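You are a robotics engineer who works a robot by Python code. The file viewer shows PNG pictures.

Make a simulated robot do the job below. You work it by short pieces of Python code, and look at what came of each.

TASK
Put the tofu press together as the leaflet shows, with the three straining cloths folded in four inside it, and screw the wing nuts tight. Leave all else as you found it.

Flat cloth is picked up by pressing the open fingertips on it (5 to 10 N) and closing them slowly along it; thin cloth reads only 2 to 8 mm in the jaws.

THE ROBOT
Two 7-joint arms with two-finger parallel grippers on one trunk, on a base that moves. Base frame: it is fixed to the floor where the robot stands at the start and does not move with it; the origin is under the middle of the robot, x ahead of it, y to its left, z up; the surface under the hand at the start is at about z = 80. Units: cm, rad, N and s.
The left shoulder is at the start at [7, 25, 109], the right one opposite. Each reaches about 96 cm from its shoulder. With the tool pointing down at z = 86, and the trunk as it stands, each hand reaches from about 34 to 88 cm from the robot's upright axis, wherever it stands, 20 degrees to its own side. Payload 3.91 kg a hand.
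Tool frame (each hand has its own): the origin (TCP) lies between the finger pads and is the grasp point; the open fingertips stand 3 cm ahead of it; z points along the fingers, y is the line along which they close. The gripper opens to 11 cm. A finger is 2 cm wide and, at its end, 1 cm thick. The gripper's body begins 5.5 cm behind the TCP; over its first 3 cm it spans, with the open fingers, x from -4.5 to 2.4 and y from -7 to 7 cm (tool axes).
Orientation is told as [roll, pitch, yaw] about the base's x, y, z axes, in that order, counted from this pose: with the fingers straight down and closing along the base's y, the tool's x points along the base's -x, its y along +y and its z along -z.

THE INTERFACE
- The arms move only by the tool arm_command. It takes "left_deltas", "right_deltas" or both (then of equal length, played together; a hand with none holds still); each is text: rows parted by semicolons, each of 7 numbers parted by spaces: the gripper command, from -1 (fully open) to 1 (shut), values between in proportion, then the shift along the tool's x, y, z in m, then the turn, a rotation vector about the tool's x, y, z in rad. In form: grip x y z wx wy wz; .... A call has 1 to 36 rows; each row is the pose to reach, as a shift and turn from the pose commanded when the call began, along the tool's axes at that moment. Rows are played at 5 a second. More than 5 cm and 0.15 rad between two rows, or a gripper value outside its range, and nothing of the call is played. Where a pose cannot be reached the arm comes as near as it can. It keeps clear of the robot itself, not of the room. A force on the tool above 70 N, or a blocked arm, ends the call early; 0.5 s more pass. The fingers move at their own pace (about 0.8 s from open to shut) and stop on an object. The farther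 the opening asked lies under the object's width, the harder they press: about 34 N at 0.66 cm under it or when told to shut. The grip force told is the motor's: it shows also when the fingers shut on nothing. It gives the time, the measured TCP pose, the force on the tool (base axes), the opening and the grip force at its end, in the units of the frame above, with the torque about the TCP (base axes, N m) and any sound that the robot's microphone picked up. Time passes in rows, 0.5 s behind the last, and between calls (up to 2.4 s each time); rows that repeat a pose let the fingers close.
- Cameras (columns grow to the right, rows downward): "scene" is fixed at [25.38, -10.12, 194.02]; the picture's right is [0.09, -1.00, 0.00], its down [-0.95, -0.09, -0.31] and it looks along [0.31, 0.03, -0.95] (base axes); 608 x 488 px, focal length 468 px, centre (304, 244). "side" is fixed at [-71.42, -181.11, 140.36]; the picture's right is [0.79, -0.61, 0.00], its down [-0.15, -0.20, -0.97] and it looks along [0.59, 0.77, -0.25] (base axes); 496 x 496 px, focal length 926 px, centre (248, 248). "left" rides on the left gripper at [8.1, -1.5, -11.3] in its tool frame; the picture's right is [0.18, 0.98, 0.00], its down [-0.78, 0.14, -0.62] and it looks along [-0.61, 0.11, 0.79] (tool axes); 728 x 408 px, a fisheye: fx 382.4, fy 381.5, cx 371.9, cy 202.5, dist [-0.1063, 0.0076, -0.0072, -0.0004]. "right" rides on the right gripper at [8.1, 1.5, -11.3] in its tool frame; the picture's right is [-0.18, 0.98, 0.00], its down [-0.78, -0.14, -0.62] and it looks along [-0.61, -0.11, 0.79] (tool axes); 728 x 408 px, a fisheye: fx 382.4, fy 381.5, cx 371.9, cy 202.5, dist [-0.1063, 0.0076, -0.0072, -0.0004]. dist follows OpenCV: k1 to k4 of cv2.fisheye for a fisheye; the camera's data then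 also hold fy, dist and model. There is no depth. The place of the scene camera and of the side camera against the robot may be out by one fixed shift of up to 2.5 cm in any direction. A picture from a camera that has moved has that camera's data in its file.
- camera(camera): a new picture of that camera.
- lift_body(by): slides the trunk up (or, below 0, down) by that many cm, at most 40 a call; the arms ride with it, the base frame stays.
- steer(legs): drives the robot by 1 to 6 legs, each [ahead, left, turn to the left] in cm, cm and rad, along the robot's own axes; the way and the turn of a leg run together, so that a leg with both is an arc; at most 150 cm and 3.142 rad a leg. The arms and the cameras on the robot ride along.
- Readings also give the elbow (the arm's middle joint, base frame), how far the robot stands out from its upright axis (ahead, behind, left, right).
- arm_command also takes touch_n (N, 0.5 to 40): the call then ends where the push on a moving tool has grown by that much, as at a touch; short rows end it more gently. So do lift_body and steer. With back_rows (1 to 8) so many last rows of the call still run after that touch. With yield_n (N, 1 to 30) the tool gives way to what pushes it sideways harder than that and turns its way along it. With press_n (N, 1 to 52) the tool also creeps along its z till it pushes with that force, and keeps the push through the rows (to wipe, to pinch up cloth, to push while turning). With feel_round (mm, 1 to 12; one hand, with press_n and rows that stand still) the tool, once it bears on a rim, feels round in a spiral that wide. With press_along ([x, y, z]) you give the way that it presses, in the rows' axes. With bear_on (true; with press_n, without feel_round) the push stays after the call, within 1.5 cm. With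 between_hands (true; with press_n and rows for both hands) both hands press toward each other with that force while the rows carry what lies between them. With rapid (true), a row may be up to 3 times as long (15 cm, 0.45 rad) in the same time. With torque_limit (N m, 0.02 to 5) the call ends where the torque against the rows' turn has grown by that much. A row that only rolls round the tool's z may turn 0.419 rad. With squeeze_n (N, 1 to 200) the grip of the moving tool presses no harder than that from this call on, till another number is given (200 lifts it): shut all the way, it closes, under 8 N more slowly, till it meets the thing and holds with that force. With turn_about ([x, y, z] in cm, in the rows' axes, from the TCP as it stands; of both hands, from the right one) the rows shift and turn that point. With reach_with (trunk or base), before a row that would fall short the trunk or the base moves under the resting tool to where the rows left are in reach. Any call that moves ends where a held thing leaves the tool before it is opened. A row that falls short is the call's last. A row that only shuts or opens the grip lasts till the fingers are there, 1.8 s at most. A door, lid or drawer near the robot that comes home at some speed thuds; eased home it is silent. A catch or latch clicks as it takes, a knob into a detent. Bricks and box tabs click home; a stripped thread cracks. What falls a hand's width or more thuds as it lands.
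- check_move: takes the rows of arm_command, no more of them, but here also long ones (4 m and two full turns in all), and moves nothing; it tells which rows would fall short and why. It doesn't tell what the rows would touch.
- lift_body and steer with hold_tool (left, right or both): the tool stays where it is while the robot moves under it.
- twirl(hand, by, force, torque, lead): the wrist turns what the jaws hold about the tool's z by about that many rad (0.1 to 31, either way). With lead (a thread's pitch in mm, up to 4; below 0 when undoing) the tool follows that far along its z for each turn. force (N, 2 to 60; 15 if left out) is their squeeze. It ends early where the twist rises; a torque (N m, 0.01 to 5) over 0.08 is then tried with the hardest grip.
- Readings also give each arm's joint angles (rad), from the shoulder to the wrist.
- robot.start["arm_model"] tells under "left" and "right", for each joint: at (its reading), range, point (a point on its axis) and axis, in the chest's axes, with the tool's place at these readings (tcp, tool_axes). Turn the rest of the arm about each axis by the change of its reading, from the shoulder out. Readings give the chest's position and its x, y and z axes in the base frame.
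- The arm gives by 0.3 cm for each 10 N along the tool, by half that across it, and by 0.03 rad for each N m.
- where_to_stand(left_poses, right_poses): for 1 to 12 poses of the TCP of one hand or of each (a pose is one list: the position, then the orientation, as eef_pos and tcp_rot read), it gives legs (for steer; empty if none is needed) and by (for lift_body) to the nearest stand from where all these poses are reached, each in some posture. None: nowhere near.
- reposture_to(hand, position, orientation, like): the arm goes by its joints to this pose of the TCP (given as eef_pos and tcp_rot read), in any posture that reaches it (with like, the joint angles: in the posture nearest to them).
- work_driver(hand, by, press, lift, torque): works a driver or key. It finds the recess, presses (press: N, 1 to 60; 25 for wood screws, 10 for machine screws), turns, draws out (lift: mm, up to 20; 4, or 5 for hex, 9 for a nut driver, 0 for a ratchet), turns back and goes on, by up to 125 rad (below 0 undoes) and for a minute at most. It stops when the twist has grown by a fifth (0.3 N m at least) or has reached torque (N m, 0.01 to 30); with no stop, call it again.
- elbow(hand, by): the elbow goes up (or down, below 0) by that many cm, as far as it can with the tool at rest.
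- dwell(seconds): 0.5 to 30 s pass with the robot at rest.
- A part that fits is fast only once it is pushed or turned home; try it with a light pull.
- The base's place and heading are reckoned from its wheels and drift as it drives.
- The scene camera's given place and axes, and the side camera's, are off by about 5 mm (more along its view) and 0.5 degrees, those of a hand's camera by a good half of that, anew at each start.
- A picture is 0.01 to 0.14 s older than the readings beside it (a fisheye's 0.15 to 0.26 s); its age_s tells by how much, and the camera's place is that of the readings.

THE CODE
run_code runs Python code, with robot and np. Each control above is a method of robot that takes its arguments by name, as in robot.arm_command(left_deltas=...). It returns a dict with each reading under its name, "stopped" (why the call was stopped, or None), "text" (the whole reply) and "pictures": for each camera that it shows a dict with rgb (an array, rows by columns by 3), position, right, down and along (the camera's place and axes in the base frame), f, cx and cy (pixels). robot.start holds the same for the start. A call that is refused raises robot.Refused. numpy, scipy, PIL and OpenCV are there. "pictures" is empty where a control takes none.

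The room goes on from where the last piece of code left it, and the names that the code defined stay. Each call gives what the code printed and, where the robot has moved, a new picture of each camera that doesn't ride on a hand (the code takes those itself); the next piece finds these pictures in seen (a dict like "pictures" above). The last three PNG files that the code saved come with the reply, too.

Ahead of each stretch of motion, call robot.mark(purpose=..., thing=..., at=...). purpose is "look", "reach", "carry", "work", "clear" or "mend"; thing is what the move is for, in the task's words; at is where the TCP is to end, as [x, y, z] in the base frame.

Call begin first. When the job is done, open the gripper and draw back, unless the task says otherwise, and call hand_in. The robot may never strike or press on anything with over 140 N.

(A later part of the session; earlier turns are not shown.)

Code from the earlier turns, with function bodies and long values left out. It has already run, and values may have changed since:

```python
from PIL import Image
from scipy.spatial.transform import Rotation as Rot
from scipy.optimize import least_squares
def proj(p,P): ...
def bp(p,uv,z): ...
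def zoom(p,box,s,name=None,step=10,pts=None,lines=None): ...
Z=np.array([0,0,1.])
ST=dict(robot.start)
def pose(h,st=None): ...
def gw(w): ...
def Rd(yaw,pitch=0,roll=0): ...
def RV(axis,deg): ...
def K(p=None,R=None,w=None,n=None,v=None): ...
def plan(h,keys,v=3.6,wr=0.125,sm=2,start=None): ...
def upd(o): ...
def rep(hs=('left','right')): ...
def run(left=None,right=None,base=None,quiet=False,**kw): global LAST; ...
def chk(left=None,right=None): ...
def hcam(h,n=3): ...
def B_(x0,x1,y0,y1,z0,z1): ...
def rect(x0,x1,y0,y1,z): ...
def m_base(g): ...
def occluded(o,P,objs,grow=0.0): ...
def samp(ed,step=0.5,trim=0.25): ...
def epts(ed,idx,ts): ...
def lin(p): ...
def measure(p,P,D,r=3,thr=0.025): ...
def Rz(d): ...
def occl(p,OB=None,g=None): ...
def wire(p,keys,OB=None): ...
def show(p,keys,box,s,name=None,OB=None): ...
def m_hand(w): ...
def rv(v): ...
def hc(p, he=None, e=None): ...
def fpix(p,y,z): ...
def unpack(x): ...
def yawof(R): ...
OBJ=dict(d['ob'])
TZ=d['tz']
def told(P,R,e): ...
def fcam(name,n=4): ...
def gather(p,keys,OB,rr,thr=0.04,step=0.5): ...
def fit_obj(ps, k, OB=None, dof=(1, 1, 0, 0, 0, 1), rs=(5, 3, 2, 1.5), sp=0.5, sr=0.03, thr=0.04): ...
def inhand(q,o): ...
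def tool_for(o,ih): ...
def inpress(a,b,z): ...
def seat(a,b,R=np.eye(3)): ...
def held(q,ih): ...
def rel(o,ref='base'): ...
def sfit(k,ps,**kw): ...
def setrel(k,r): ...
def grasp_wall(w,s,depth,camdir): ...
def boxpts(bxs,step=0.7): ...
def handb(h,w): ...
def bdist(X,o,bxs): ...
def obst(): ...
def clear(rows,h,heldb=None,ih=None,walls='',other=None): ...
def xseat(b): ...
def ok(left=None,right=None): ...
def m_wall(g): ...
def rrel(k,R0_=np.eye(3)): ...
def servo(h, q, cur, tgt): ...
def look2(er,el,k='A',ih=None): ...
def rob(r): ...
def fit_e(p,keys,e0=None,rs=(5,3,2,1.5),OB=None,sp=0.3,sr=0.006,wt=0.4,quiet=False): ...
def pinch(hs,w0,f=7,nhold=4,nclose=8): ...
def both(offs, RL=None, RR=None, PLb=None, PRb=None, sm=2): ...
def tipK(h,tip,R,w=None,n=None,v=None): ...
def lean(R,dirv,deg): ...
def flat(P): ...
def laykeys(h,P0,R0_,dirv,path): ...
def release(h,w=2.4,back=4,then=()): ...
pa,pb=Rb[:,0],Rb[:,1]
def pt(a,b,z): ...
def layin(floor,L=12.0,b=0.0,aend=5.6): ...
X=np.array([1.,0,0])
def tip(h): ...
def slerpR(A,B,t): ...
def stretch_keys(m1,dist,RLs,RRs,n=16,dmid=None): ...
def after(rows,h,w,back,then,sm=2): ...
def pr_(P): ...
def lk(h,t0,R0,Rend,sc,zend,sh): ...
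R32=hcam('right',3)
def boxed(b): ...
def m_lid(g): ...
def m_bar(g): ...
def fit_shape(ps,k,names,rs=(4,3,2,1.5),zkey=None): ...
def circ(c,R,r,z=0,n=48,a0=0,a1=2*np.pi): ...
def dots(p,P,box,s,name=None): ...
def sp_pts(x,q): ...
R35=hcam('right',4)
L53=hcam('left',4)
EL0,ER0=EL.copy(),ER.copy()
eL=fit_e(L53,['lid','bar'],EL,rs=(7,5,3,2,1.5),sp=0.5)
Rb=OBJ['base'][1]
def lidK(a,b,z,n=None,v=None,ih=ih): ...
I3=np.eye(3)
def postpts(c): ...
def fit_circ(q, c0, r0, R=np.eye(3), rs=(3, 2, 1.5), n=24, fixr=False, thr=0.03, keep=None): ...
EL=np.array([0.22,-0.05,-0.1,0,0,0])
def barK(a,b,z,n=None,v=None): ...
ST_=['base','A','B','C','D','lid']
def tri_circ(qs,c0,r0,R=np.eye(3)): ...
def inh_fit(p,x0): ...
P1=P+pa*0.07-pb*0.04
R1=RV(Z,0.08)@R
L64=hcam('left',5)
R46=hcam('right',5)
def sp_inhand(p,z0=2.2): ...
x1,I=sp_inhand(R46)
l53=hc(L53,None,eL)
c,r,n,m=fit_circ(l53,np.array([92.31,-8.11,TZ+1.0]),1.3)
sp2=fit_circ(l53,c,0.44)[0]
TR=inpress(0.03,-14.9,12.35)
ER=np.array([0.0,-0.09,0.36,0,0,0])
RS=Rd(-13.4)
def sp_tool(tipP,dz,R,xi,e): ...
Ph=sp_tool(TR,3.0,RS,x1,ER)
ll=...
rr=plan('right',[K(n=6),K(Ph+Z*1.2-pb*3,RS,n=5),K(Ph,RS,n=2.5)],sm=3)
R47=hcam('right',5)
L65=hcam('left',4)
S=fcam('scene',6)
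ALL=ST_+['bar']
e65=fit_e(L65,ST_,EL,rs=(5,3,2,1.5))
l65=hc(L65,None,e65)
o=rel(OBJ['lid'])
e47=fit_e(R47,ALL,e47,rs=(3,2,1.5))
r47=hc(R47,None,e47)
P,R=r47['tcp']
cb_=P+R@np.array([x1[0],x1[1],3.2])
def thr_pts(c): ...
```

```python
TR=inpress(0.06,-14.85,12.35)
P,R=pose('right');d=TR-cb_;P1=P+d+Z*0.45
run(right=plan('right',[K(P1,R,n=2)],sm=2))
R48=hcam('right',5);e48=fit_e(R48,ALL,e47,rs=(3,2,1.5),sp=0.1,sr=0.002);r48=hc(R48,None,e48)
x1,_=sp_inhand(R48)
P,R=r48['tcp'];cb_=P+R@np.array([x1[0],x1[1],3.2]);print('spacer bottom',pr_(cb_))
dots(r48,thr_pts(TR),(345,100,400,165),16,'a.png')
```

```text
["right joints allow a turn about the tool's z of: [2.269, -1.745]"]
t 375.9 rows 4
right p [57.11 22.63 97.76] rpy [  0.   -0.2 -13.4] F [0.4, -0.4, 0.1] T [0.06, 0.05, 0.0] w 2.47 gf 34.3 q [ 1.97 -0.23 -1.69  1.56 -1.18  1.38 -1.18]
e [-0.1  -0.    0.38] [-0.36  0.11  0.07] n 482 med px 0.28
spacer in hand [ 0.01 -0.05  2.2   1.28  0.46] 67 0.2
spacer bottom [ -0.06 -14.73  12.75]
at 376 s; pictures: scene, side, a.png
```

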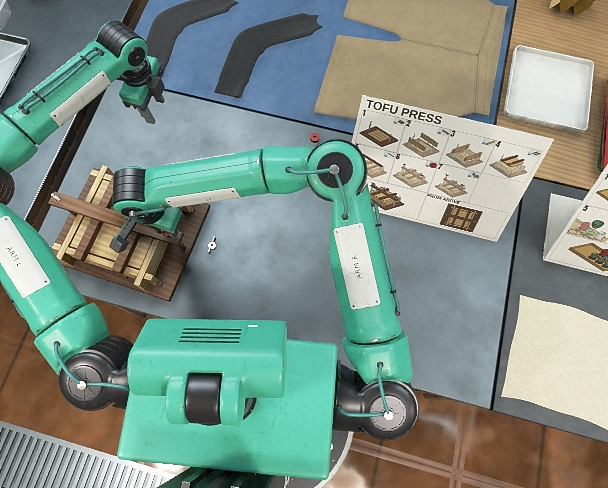

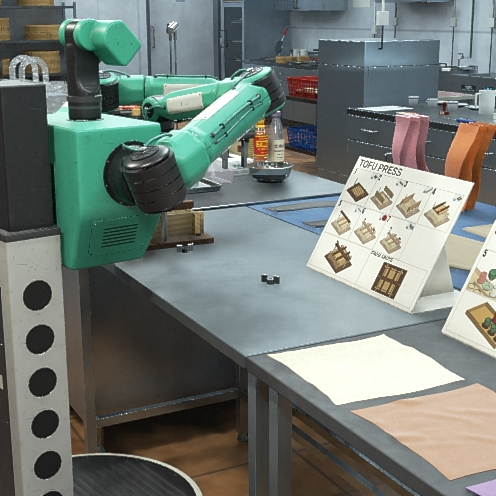

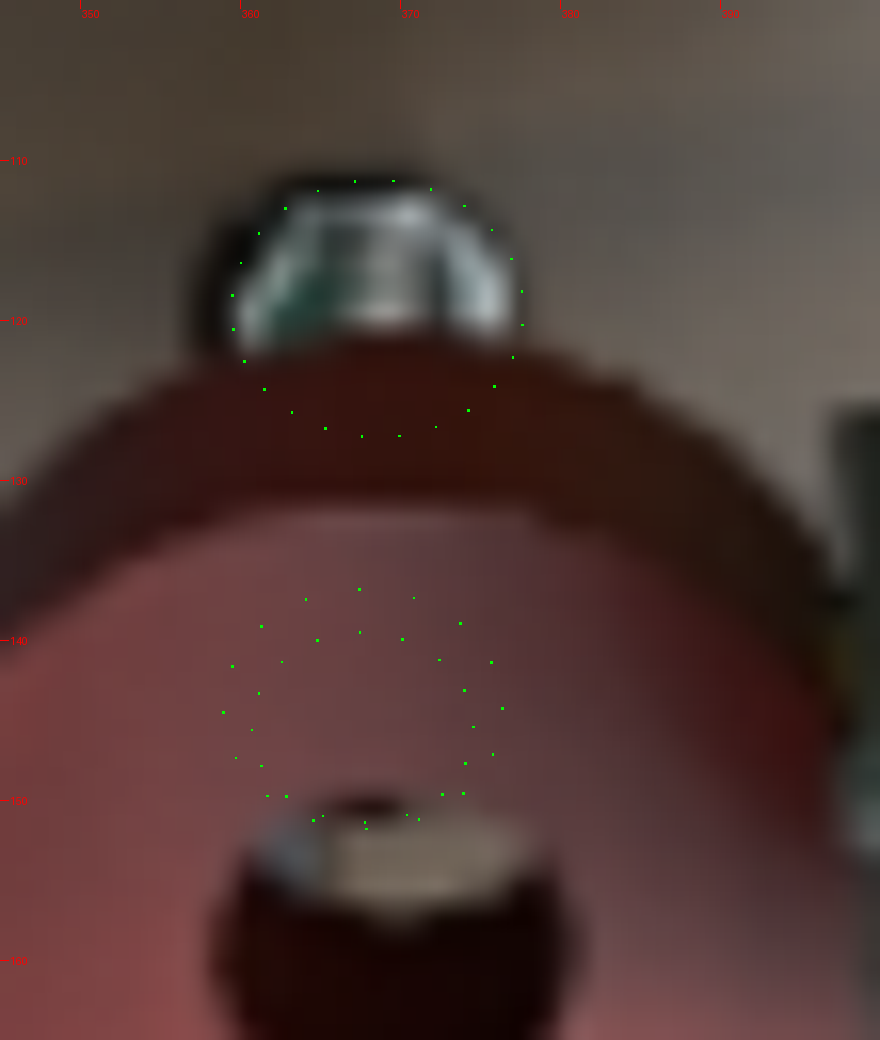

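```python
P,R=pose('right');P1=P+pa*0.09-pb*0.11
rr=[(P1-Z*d,R,1.0) for d in (0.05,0.2,0.35,0.5,0.65,0.85,1.1,1.45,1.85,2.25,2.6,2.85,3.05,3.25,3.45)]
robot.mark(purpose='carry',thing='red spacer',at=[float(v) for v in P1-Z*3.05])
run(right=rr,touch_n=6)
print(Rb.T@(pose('right')[0]-P),Rb.T@np.array(ST['right_force']),Rb.T@np.array(ST['right_torque']))
R49=hcam('right',5);e49=fit_e(R49,ALL,e48,rs=(3,2,1.5),sp=0.1,sr=0.002);r49=hc(R49,None,e49)
x1,_=sp_inhand(R49)
P,R=r49['tcp'];cb_=P+R@np.array([x1[0],x1[1],3.2]);print('spacer bottom',pr_(cb_))
dots(r49,thr_pts(TR),(320,100,420,200),9,'a.png')
```

```text
STOPPED: stopped in row 15 (right hand): the force on the tool changed by as much as was asked; the commanded pose now lies on the row's line, as far along as the tool got
["right joints allow a turn about the tool's z of: [2.269, -1.745]", "stopped in row 15 (right hand): the force on the tool changed by as much as was asked; the commanded pose now lies on the row's line, as far along as the tool got"]
t 379.3 rows 15
right p [57.25 22.5  94.96] rpy [  0.   -0.2 -13.4] F [0.5, 0.2, 0.7] T [0.0, 0.05, 0.0] w 2.47 gf 34.3 q [ 1.93 -0.24 -1.73  1.57 -1.22  1.34 -1.17]
[ 0.17 -0.09 -2.8 ] [0.44 0.31 0.7 ] [-0.01  0.05  0.  ]
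e [-0.08  0.01  0.32] [-0.4   0.09  0.11] n 401 med px 0.31
spacer in hand [ 0.01 -0.03  2.2   1.28  0.45] 46 0.2
spacer bottom [  0.12 -14.79   9.89]
at 379 s; pictures: scene, side, a.png
```

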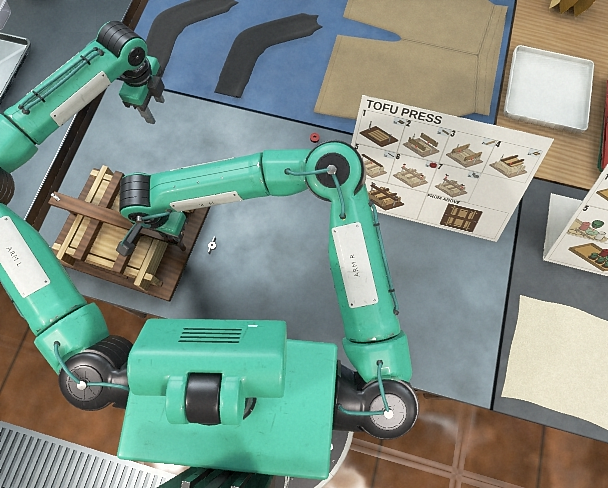

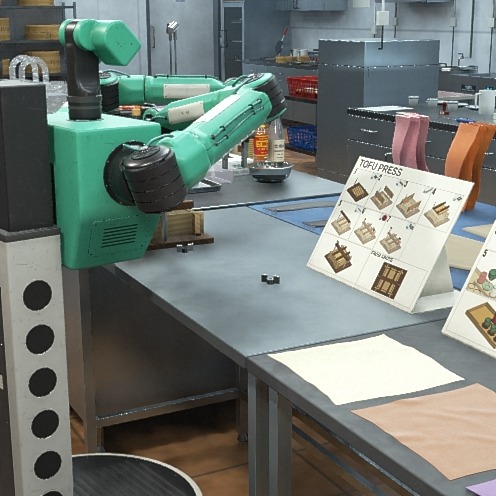

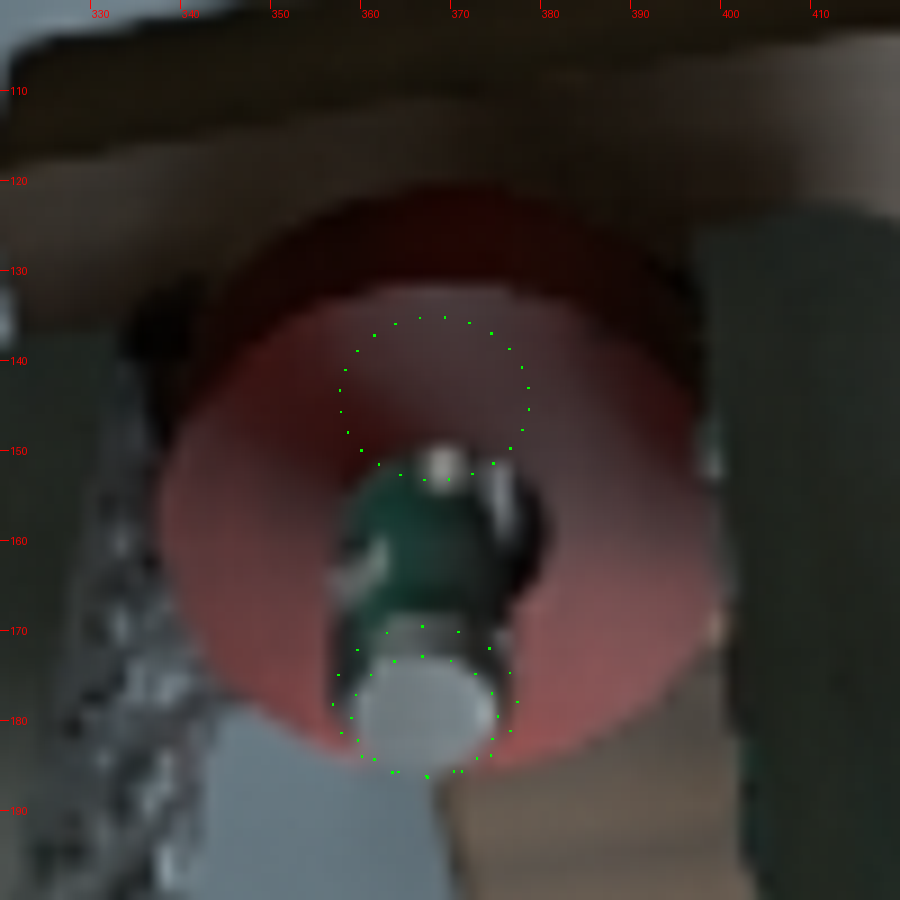

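```python
r32=hc(R32,None,ER0);w1=bp(r32,(362,3),TZ+2.2);w2=bp(r32,(410.5,42),TZ+2.2);d=w1-w2;print(w1,w2,np.degrees(np.arctan2(d[1],d[0])),bp(r32,(385.5,19.5),TZ+1.1))
yn2=np.degrees(np.arctan2(d[1],d[0]))-90
P,R=pose('right')
rr=[(P,R,gw(4.2))]*2+plan('right',[K(P+Z*4,n=2),K([56.5,10,100],Rd(0),6,n=4),K([57.5,-14,96],Rd(yn2-6),7.2,n=6),K([57.96,-21.0,89.5],Rd(yn2),7.2,n=3.5)],start=(P,R,gw(4.2)))
EL=np.array([0.2,-0.1,-0.2,0,0,0]);RS2=Rd(-95)
ll=plan('left',[K(n=6),K([90,8,98],RS2,4.6,n=6.5),K(sp2-EL[:3]+Z*7.5,RS2,4.4,n=5)])
clear(ll,'left',walls='ABCD',other=rr);clear(rr,'right',walls='ABCD');assert ok(ll,rr)
robot.mark(purpose='reach',thing='red spacer',at=[float(v) for v in sp2+Z*2.2])
run(left=ll,right=rr)
R50=hcam('right',5);L66=hcam('left',4);S=fcam('scene',6)
zoom(R50,(280,30,460,170),7,'a.png',10)
Image.fromarray(np.asarray(L66['rgb']).astype(np.uint8)).resize((1456,816),Image.BICUBIC).save('c.png')
```

```text
[ 57.02 -19.14  82.48] [ 58.94 -22.89  82.48] 117.00493174314434 [ 57.94 -21.    81.38]
{}
{'hand-posts': (1.3, 4), 'hand-A': (3.9, 1)}
["left joints allow a turn about the tool's z of: [2.094, -4.014]", "right joints allow a turn about the tool's z of: [5.236, -0.698]"]
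t 384.7 rows 20
left p [92.17 -7.99 88.99] rpy [ -0.2   0.1 -95. ] F [0.4, 0.1, 0.3] T [0.0, 0.08, 0.02] w 4.43 gf 0.1 q [ 1.67 -0.17 -1.88  0.62  1.89 -1.46 -0.89]
right p [ 57.93 -20.95  89.44] rpy [ 0.5  0.2 26.8] F [0.4, 0.0, 0.6] T [0.01, 0.06, 0.0] w 7.25 gf 0.0 q [ 1.8   0.95 -1.83  2.36 -1.52  1.43 -2.23]
at 385 s; pictures: scene, side, a.png, c.png
```

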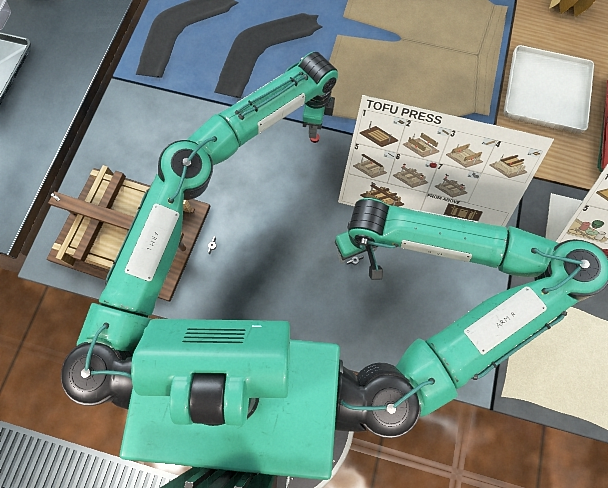

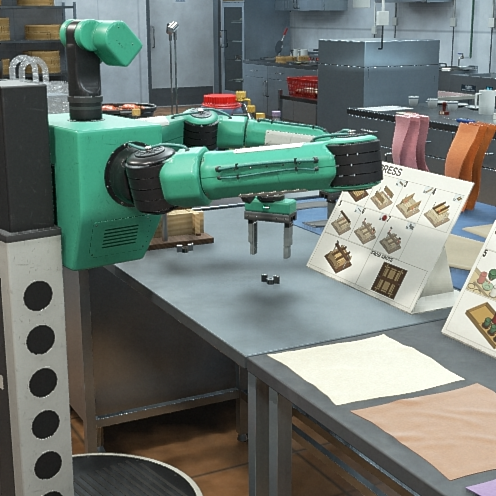

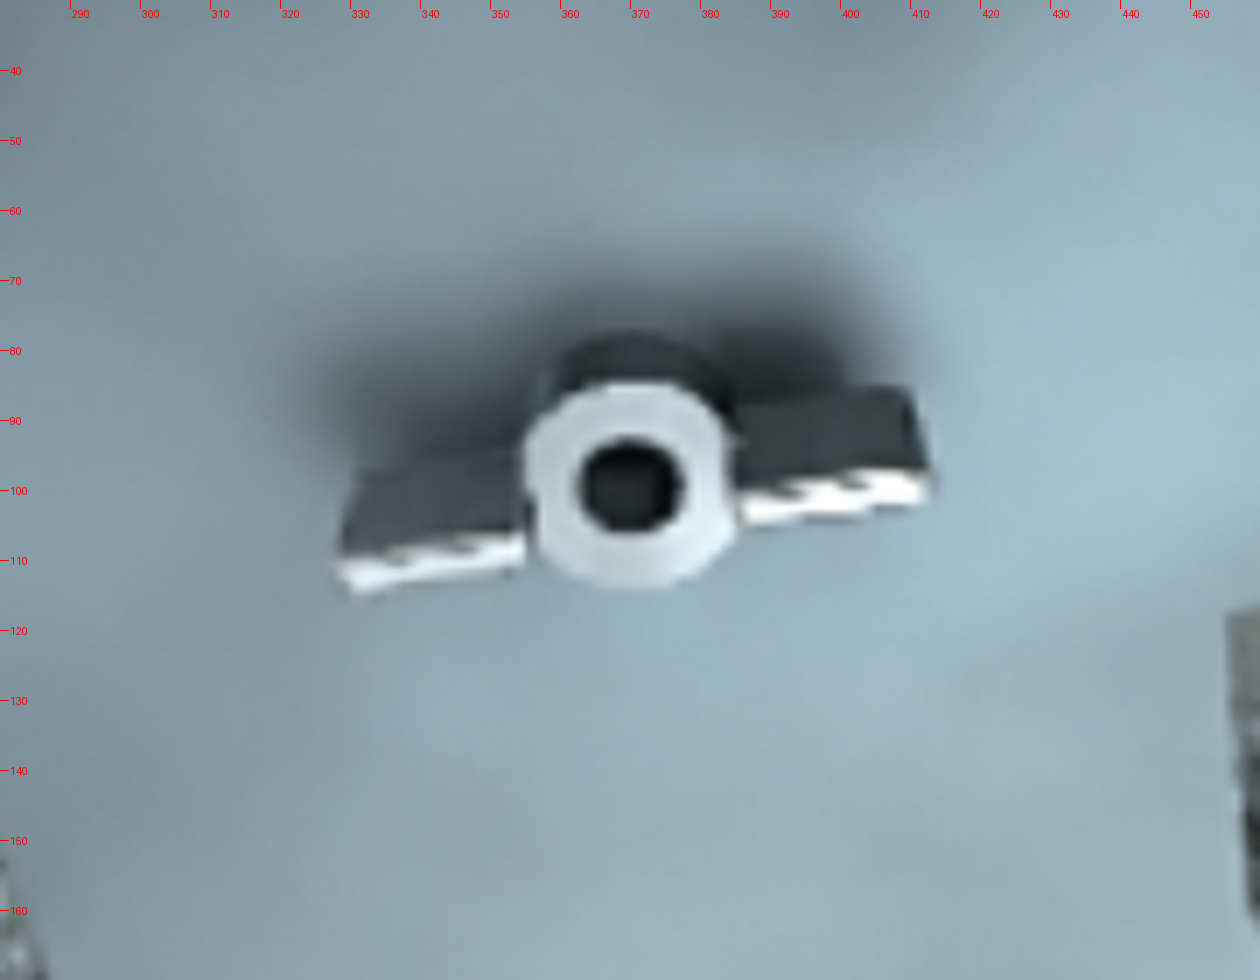

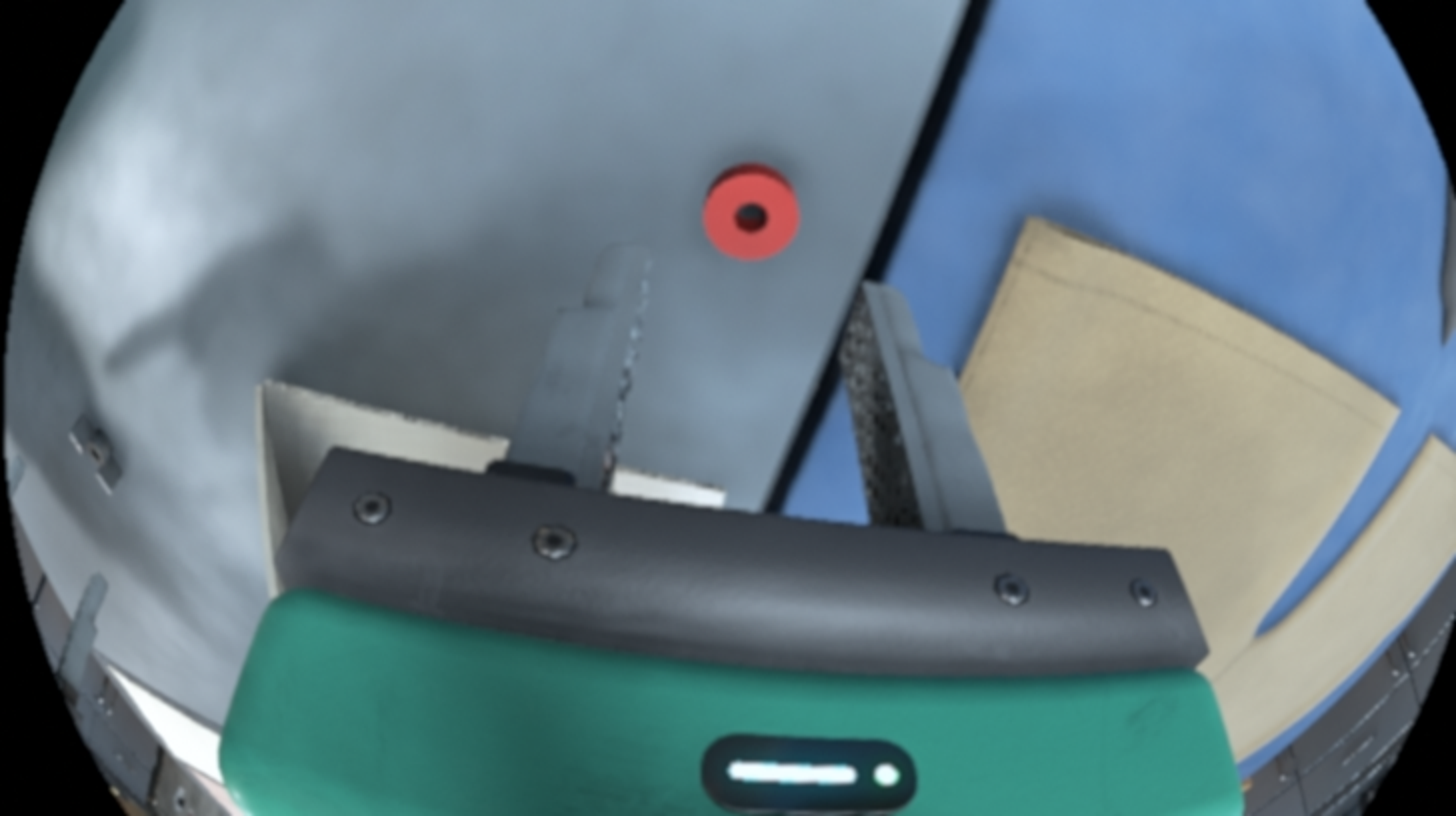

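```python
NG=dict(r=0.85,rh=0.4,h=1.1,w0=0.8,w1=2.2,wt=0.13,z0=0.3,z1=2.2)
def nut_pts(c,R,g,cam):
    # c: middle of the hub's underside; R: z up, y along the wings
    cl=R.T@(cam-c);a=np.arctan2(cl[1],cl[0]);sx=1 if cl[0]>0 else -1
    L=[circ(c,R,g['rh'],g['h'],20),circ(c,R,g['r'],g['h'],12,-0.9,1.05),circ(c,R,g['r'],g['h'],12,np.pi-0.9,np.pi+1.05),circ(c,R,g['r'],0,10,a-0.7,a+0.85)]
    P=[l[0] for l in L];D=[l[1] for l in L]
    def seg(A,B,n):
        A=np.array(A,float);B=np.array(B,float);t=np.linspace(.15,.85,n)[:,None];P.append((A+(B-A)*t)@R.T+c);D.append(np.tile((B-A)/np.linalg.norm(B-A),(n,1))@R.T)
    for s in(-1,1):
        for x in(-g['wt'],g['wt']): seg((x,s*g['w0'],g['z1']),(x,s*g['w1'],g['z1']),6)
        seg((sx*g['wt'],s*(g['w0']+.3),g['z0']),(sx*g['wt'],s*g['w1'],g['z0']),5)
        seg((sx*g['wt'],s*g['w1'],g['z0']),(sx*g['wt'],s*g['w1'],g['z1']),6)
    return np.vstack(P),np.vstack(D)
def fit_nut(qs,c0,R0_,names=(),dof=(1,1,0,0,0,1),rs=(4,3,2,1.5)):
    dof=np.array(dof,bool);nd=dof.sum();x=np.r_[np.zeros(nd),[NG[n] for n in names]];x0=x.copy()
    def U(x):
        v=np.zeros(6);v[dof]=x[:nd];g=dict(NG);g.update(zip(names,x[nd:]));return c0+R0_@v[:3],R0_@rv(v[3:]),g
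    for rr in rs:
        M=[]
        for q in qs:
            lin(q);P,D=nut_pts(*U(x),np.asarray(q['position']));m,n,k=measure(q,P,D,rr,0.04);M.append((m[k],n[k],k))
        s=least_squares(lambda x:np.concatenate([((proj(q,nut_pts(*U(x),np.asarray(q['position']))[0][k])-m)*n).sum(1)/0.5 for q,(m,n,k) in zip(qs,M)]+[(x-x0)/0.4]),x,loss='soft_l1');x=s.x
    c,R,g=U(x);print('nut',c,round(yawof(R),1),{n:round(float(g[n]),2) for n in names},[int(m[2].sum()) for m in M],round(float(np.median(abs(s.fun))*.5),2));return c,R,g
ER=np.array([0.1,0,0.35,0,0,0]);r50=hc(R50,None,ER)
c0=bp(r50,(370,99.3),TZ+1.1);c0[2]=TZ
n2,Rn2,g=fit_nut([r50],c0,Rz(yn2),names=list(NG));NG.update(g)
dots(r50,nut_pts(n2,Rn2,NG,r50['position'])[0],(310,60,430,130),10,'a.png')
l66=hc(L66,None,EL);c,r,n,m=fit_circ(l66,bp(l66,(375.5,108),TZ+1),1.3);print(c,r,fit_circ(l66,c,0.45));sp2=fit_circ(l66,c,0.45)[0]
SD=fcam('side',8);dots(SD,nut_pts(n2,Rn2,NG,SD['position'])[0],(255,266,285,290),30,'b.png')
```

```text
nut [ 57.86 -20.97  80.28] 26.7 {'r': 0.89, 'rh': 0.4, 'h': 1.23, 'w0': 0.8, 'w1': 2.26, 'wt': 0.11, 'z0': 0.11, 'z1': 2.08} [88] 0.14
[92.41 -8.06 81.28] 1.2950681534214514 (array([92.41, -8.07, 81.28]), np.float64(0.42899800726547604), 24, 0.06)
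at 385 s; pictures: a.png, b.png
```

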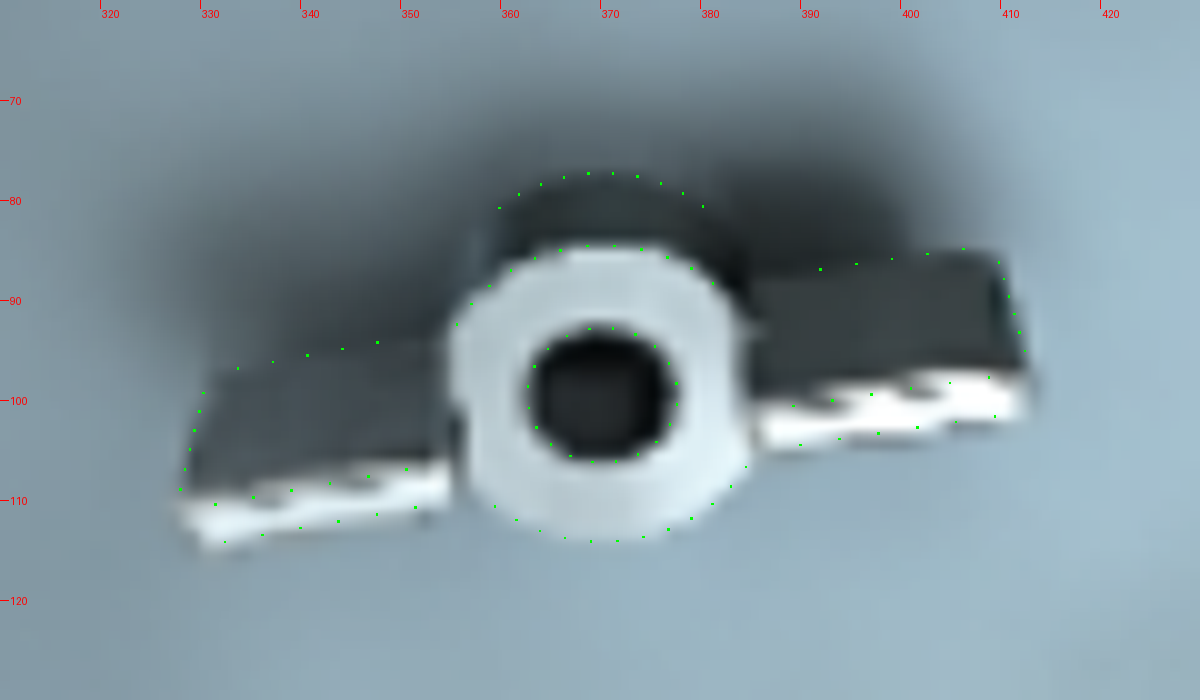

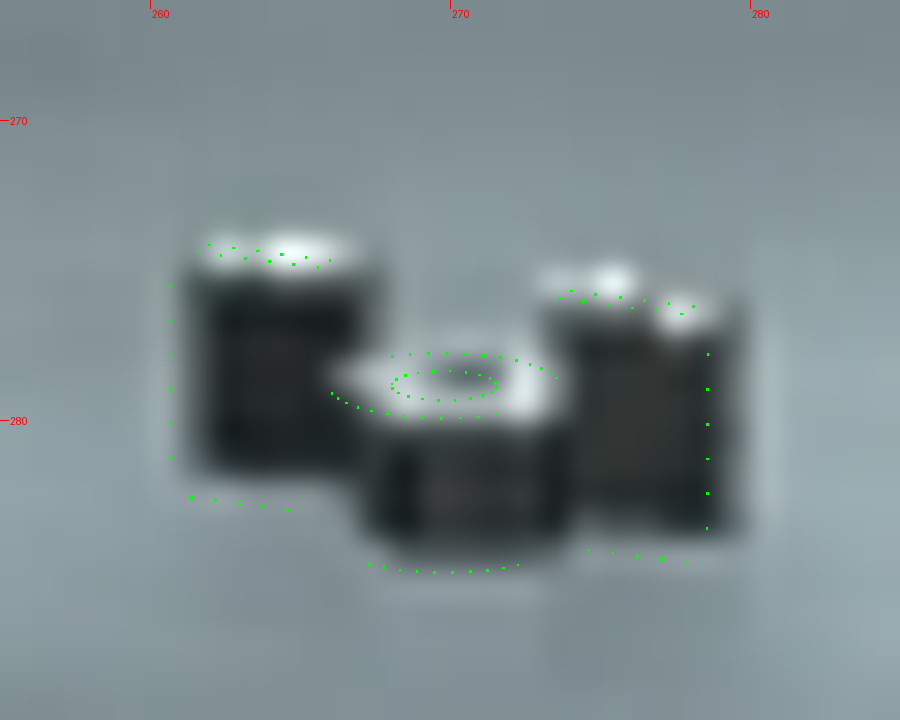

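```python
NG.update(z0=0.25,z1=2.12,h=1.2)
PgL=np.array([sp2[0],sp2[1],TZ+0.18+3])-EL[:3];RL_=pose('left')[1];RL_=Rd(-95)
PgR=np.array([n2[0],n2[1],TZ+0.35+3])-ER[:3];RR_=Rd(yawof(Rn2))
ll=plan('left',[K(PgL+Z*1.8,RL_,4.2,n=2),K(PgL,RL_,4.0,n=2)],sm=2)+[(PgL,RL_,1.0)]*2
rr=plan('right',[K(PgR+Z*2,RR_,6.2,n=2),K(PgR,RR_,5.8,n=2)],sm=2)+[(PgR,RR_,1.0)]*2
assert ok(ll,rr)
robot.mark(purpose='reach',thing='red spacer',at=[float(v) for v in PgL])
run(left=ll,right=rr)
R51=hcam('right',5);L67=hcam('left',5)
x2,I=sp_inhand(L67);I.save('b.png')
r51=hc(R51,None,ER);n2b,Rn2b,_=fit_nut([r51],n2,Rn2,dof=(1,1,0,0,0,1));ihn=inhand(r51,(n2b,Rn2b));print(ihn)
dots(r51,nut_pts(n2b,Rn2b,NG,r51['position'])[0],(280,100,460,220),7,'a.png')
```

```text
["left joints allow a turn about the tool's z of: [2.094, -4.014]", "right joints allow a turn about the tool's z of: [5.236, -0.698]"]
t 386.8 rows 8
left p [92.15 -7.98 83.7 ] rpy [  0.1  -0.1 -94.9] F [0.8, 0.5, 0.6] T [-0.03, 0.12, 0.02] w 2.39 gf 34.4 q [ 1.59 -0.17 -1.89  0.61  1.85 -1.39 -0.89]
right p [ 57.78 -21.01  83.21] rpy [-0.3 -0.1 26.9] F [0.6, 0.0, 0.3] T [0.01, 0.08, 0.0] w 4.5 gf 33.7 q [ 1.69  0.93 -1.92  2.35 -1.71  1.35 -2.19]
spacer in hand [-0.1  -0.03  2.2   1.28  0.44] 72 0.2
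nut [ 57.85 -21.03  80.28] 25.8 {} [80] 0.35
(array([0.04, 0.01, 3.28]), array([[-1.  , -0.02, -0.  ],
       [-0.02,  1.  , -0.  ],
       [ 0.  , -0.  , -1.  ]]))
at 387 s; pictures: scene, side, b.png, a.png
```

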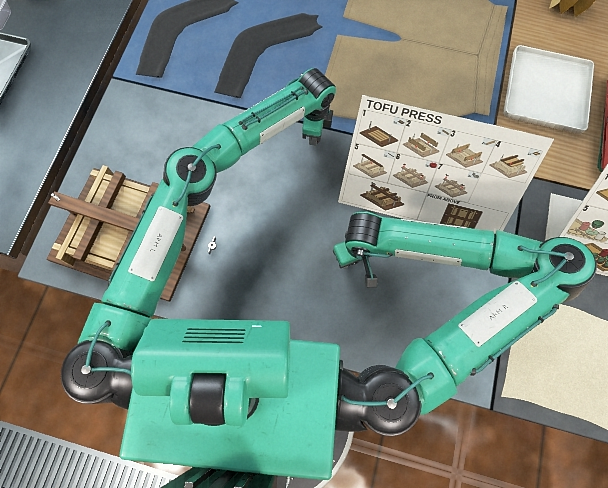

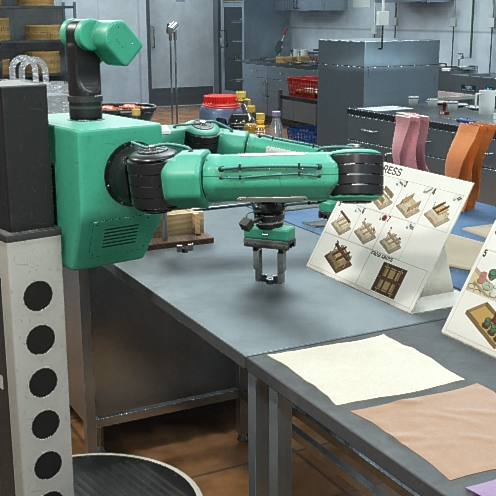

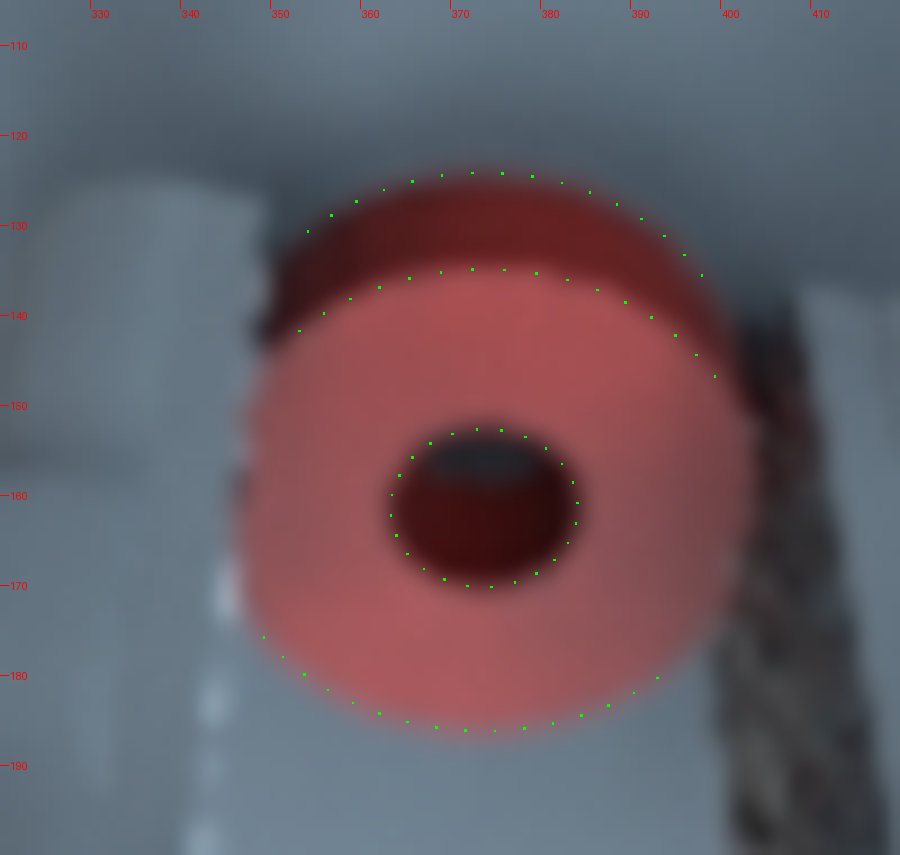

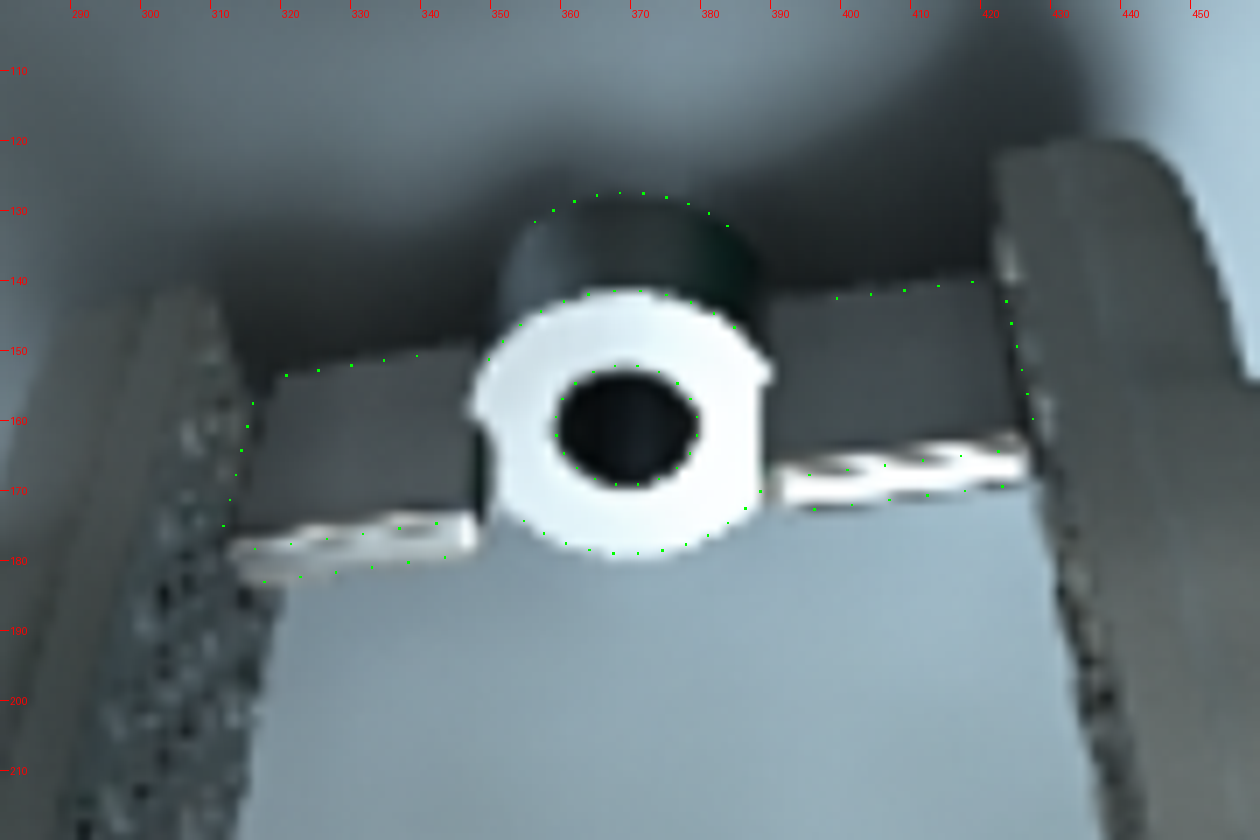

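```python
TL=inpress(0.0,14.9,12.35);EL=np.array([0.25,-0.15,-0.2,0,0,0]);RS=Rd(-103.4)
Ph=sp_tool(TL,3.2,RS,x2,EL);print(Ph)
P,R=pose('left')
ll=plan('left',[K(P+Z*5-X*0.5,n=2.5),K([86,6,96],n=5),K([73,34,102],RS,n=8),K(Ph+Z*1.0+np.array([1.5,-3,0]),RS,n=4.5),K(Ph,RS,n=2)],sm=3)
P,R=pose('right')
rr=plan('right',[K(P+Z*4,n=2.5),K([56.5,-17,98],Rd(35),n=6)])
clear(ll,'left',walls='ABCD',other=rr);assert ok(ll,rr)
robot.mark(purpose='carry',thing='red spacer',at=[float(v) for v in Ph-Z*5.8])
run(left=ll,right=rr)
L68=hcam('left',6);S=fcam('scene',6)
e68=fit_e(L68,ALL,EL,rs=(5,3,2,1.5));l68=hc(L68,None,e68)
x2,_=sp_inhand(L68)
P,R=l68['tcp'];cb_=P+R@np.array([x2[0],x2[1],3.2]);print('spacer bottom',pr_(cb_))
dots(l68,thr_pts(TL),(345,80,405,130),16,'a.png');show(l68,ALL,(150,0,600,260),3,'b.png')
```

```text
[ 63.71  51.61 101.14]
{'hand-posts': (3.5, 24), 'hand-table': (0.8, 0)}
["left joints allow a turn about the tool's z of: [1.571, -4.363]", "right joints allow a turn about the tool's z of: [5.585, -0.698]"]
t 392.8 rows 25
left p [ 63.83  51.68 100.97] rpy [   0.3    0.1 -103.7] F [0.9, 0.1, 0.1] T [0.01, 0.13, 0.01] w 2.39 gf 34.3 q [ 2.19  1.48 -1.92  1.9   1.7  -1.8  -1.38]
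right p [ 56.51 -16.97  98.03] rpy [ 0.   0.2 35. ] F [0.8, -0.2, 0.3] T [0.03, 0.11, 0.0] w 4.5 gf 34.2 q [ 1.95  0.85 -1.7   2.35 -1.28  1.51 -2.28]
e [ 0.26 -0.02 -0.12] [ 0.29  0.38 -0.12] n 343 med px 0.4
spacer in hand [-0.1  -0.05  2.2   1.27  0.45] 65 0.24
spacer bottom [ 0.05 15.14 15.46]
at 393 s; pictures: scene, side, a.png, b.png
```

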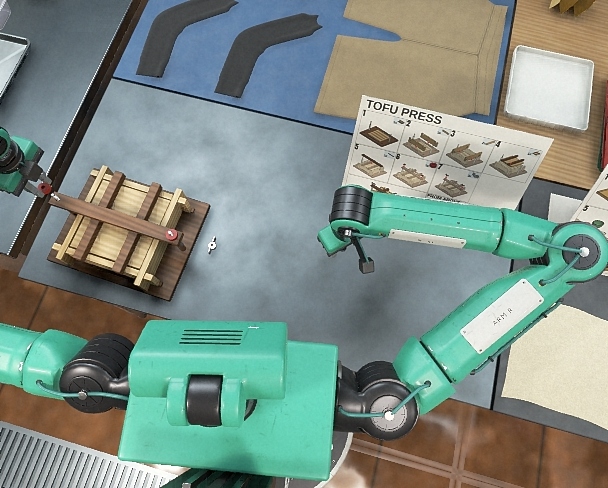

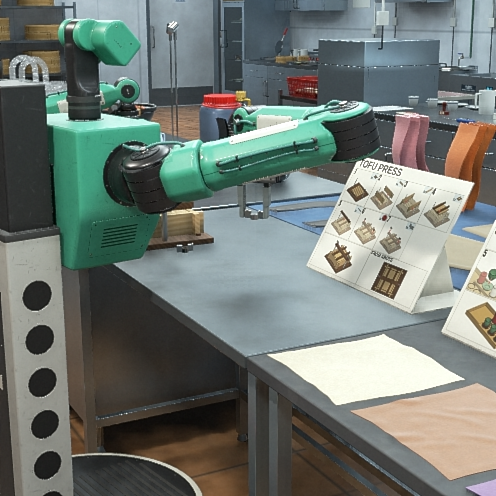

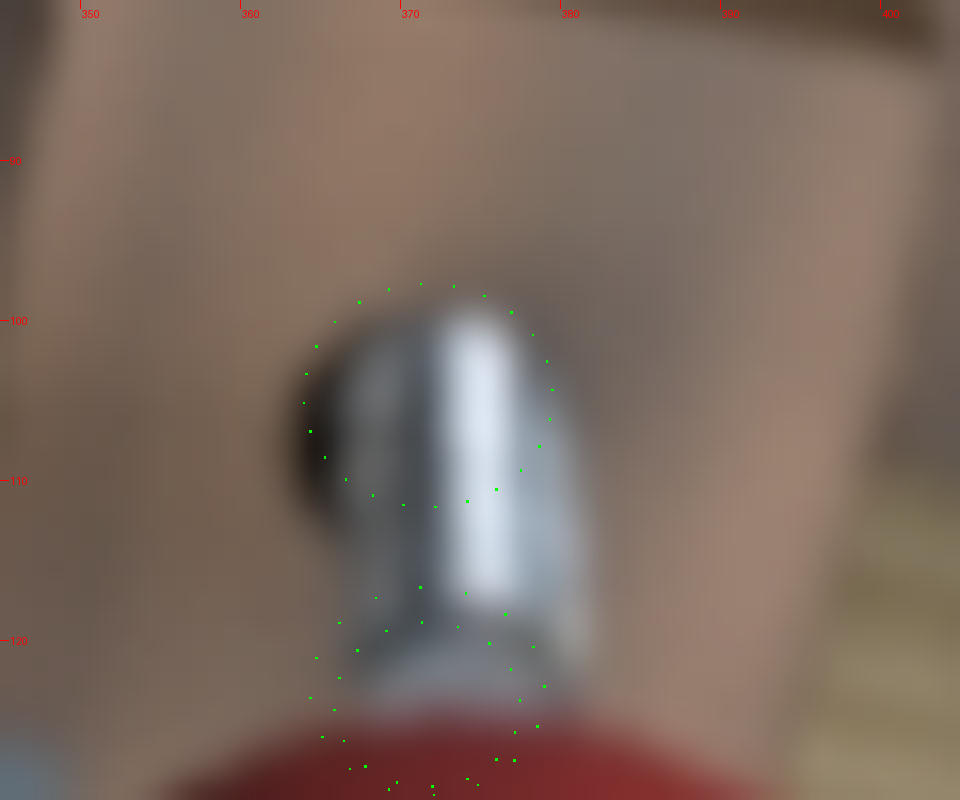

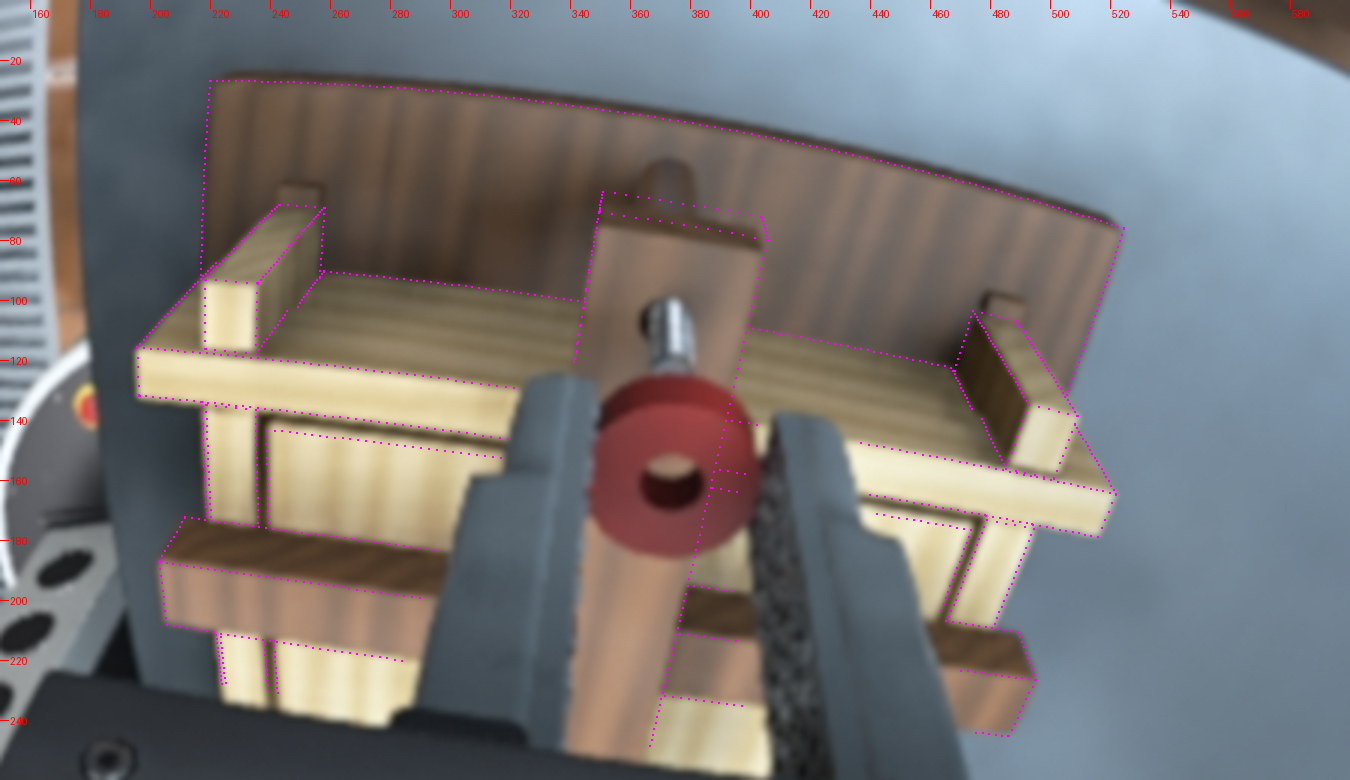

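```python
TL=bp(l68,proj(l68,TL)+np.array([2.1,0.8]),TL[2]);print(pr_(TL))
P,R=pose('left');d=TL-cb_;P1=P+d+Z*0.45;print(Rb.T@d)
run(left=plan('left',[K(P1,R,n=2)],sm=2))
L69=hcam('left',6);e69=fit_e(L69,ST_,e68,rs=(4,3,2,1.5),sp=0.2,sr=0.002);l69=hc(L69,None,e69)
x2,_=sp_inhand(L69)
P,R=l69['tcp'];cb_=P+R@np.array([x2[0],x2[1],3.2]);print('spacer bottom',pr_(cb_))
dots(l69,thr_pts(TL),(345,100,400,165),16,'a.png')
```

```text
[ 0.11 14.87 12.35]
[ 0.06 -0.27 -3.11]
["left joints allow a turn about the tool's z of: [1.571, -4.363]"]
t 393.9 rows 4
left p [63.9  51.4  98.37] rpy [   0.3    0.1 -103.7] F [0.7, -0.2, 0.3] T [0.04, 0.11, 0.03] w 2.39 gf 34.2 q [ 2.15  1.49 -1.94  1.92  1.68 -1.74 -1.38]
e [ 0.26 -0.21 -0.01] [ 0.28  0.38 -0.15] n 288 med px 0.4
spacer in hand [-0.08 -0.03  2.2   1.27  0.44] 58 0.16
spacer bottom [ 0.24 14.72 12.97]
at 394 s; pictures: scene, side, a.png
```

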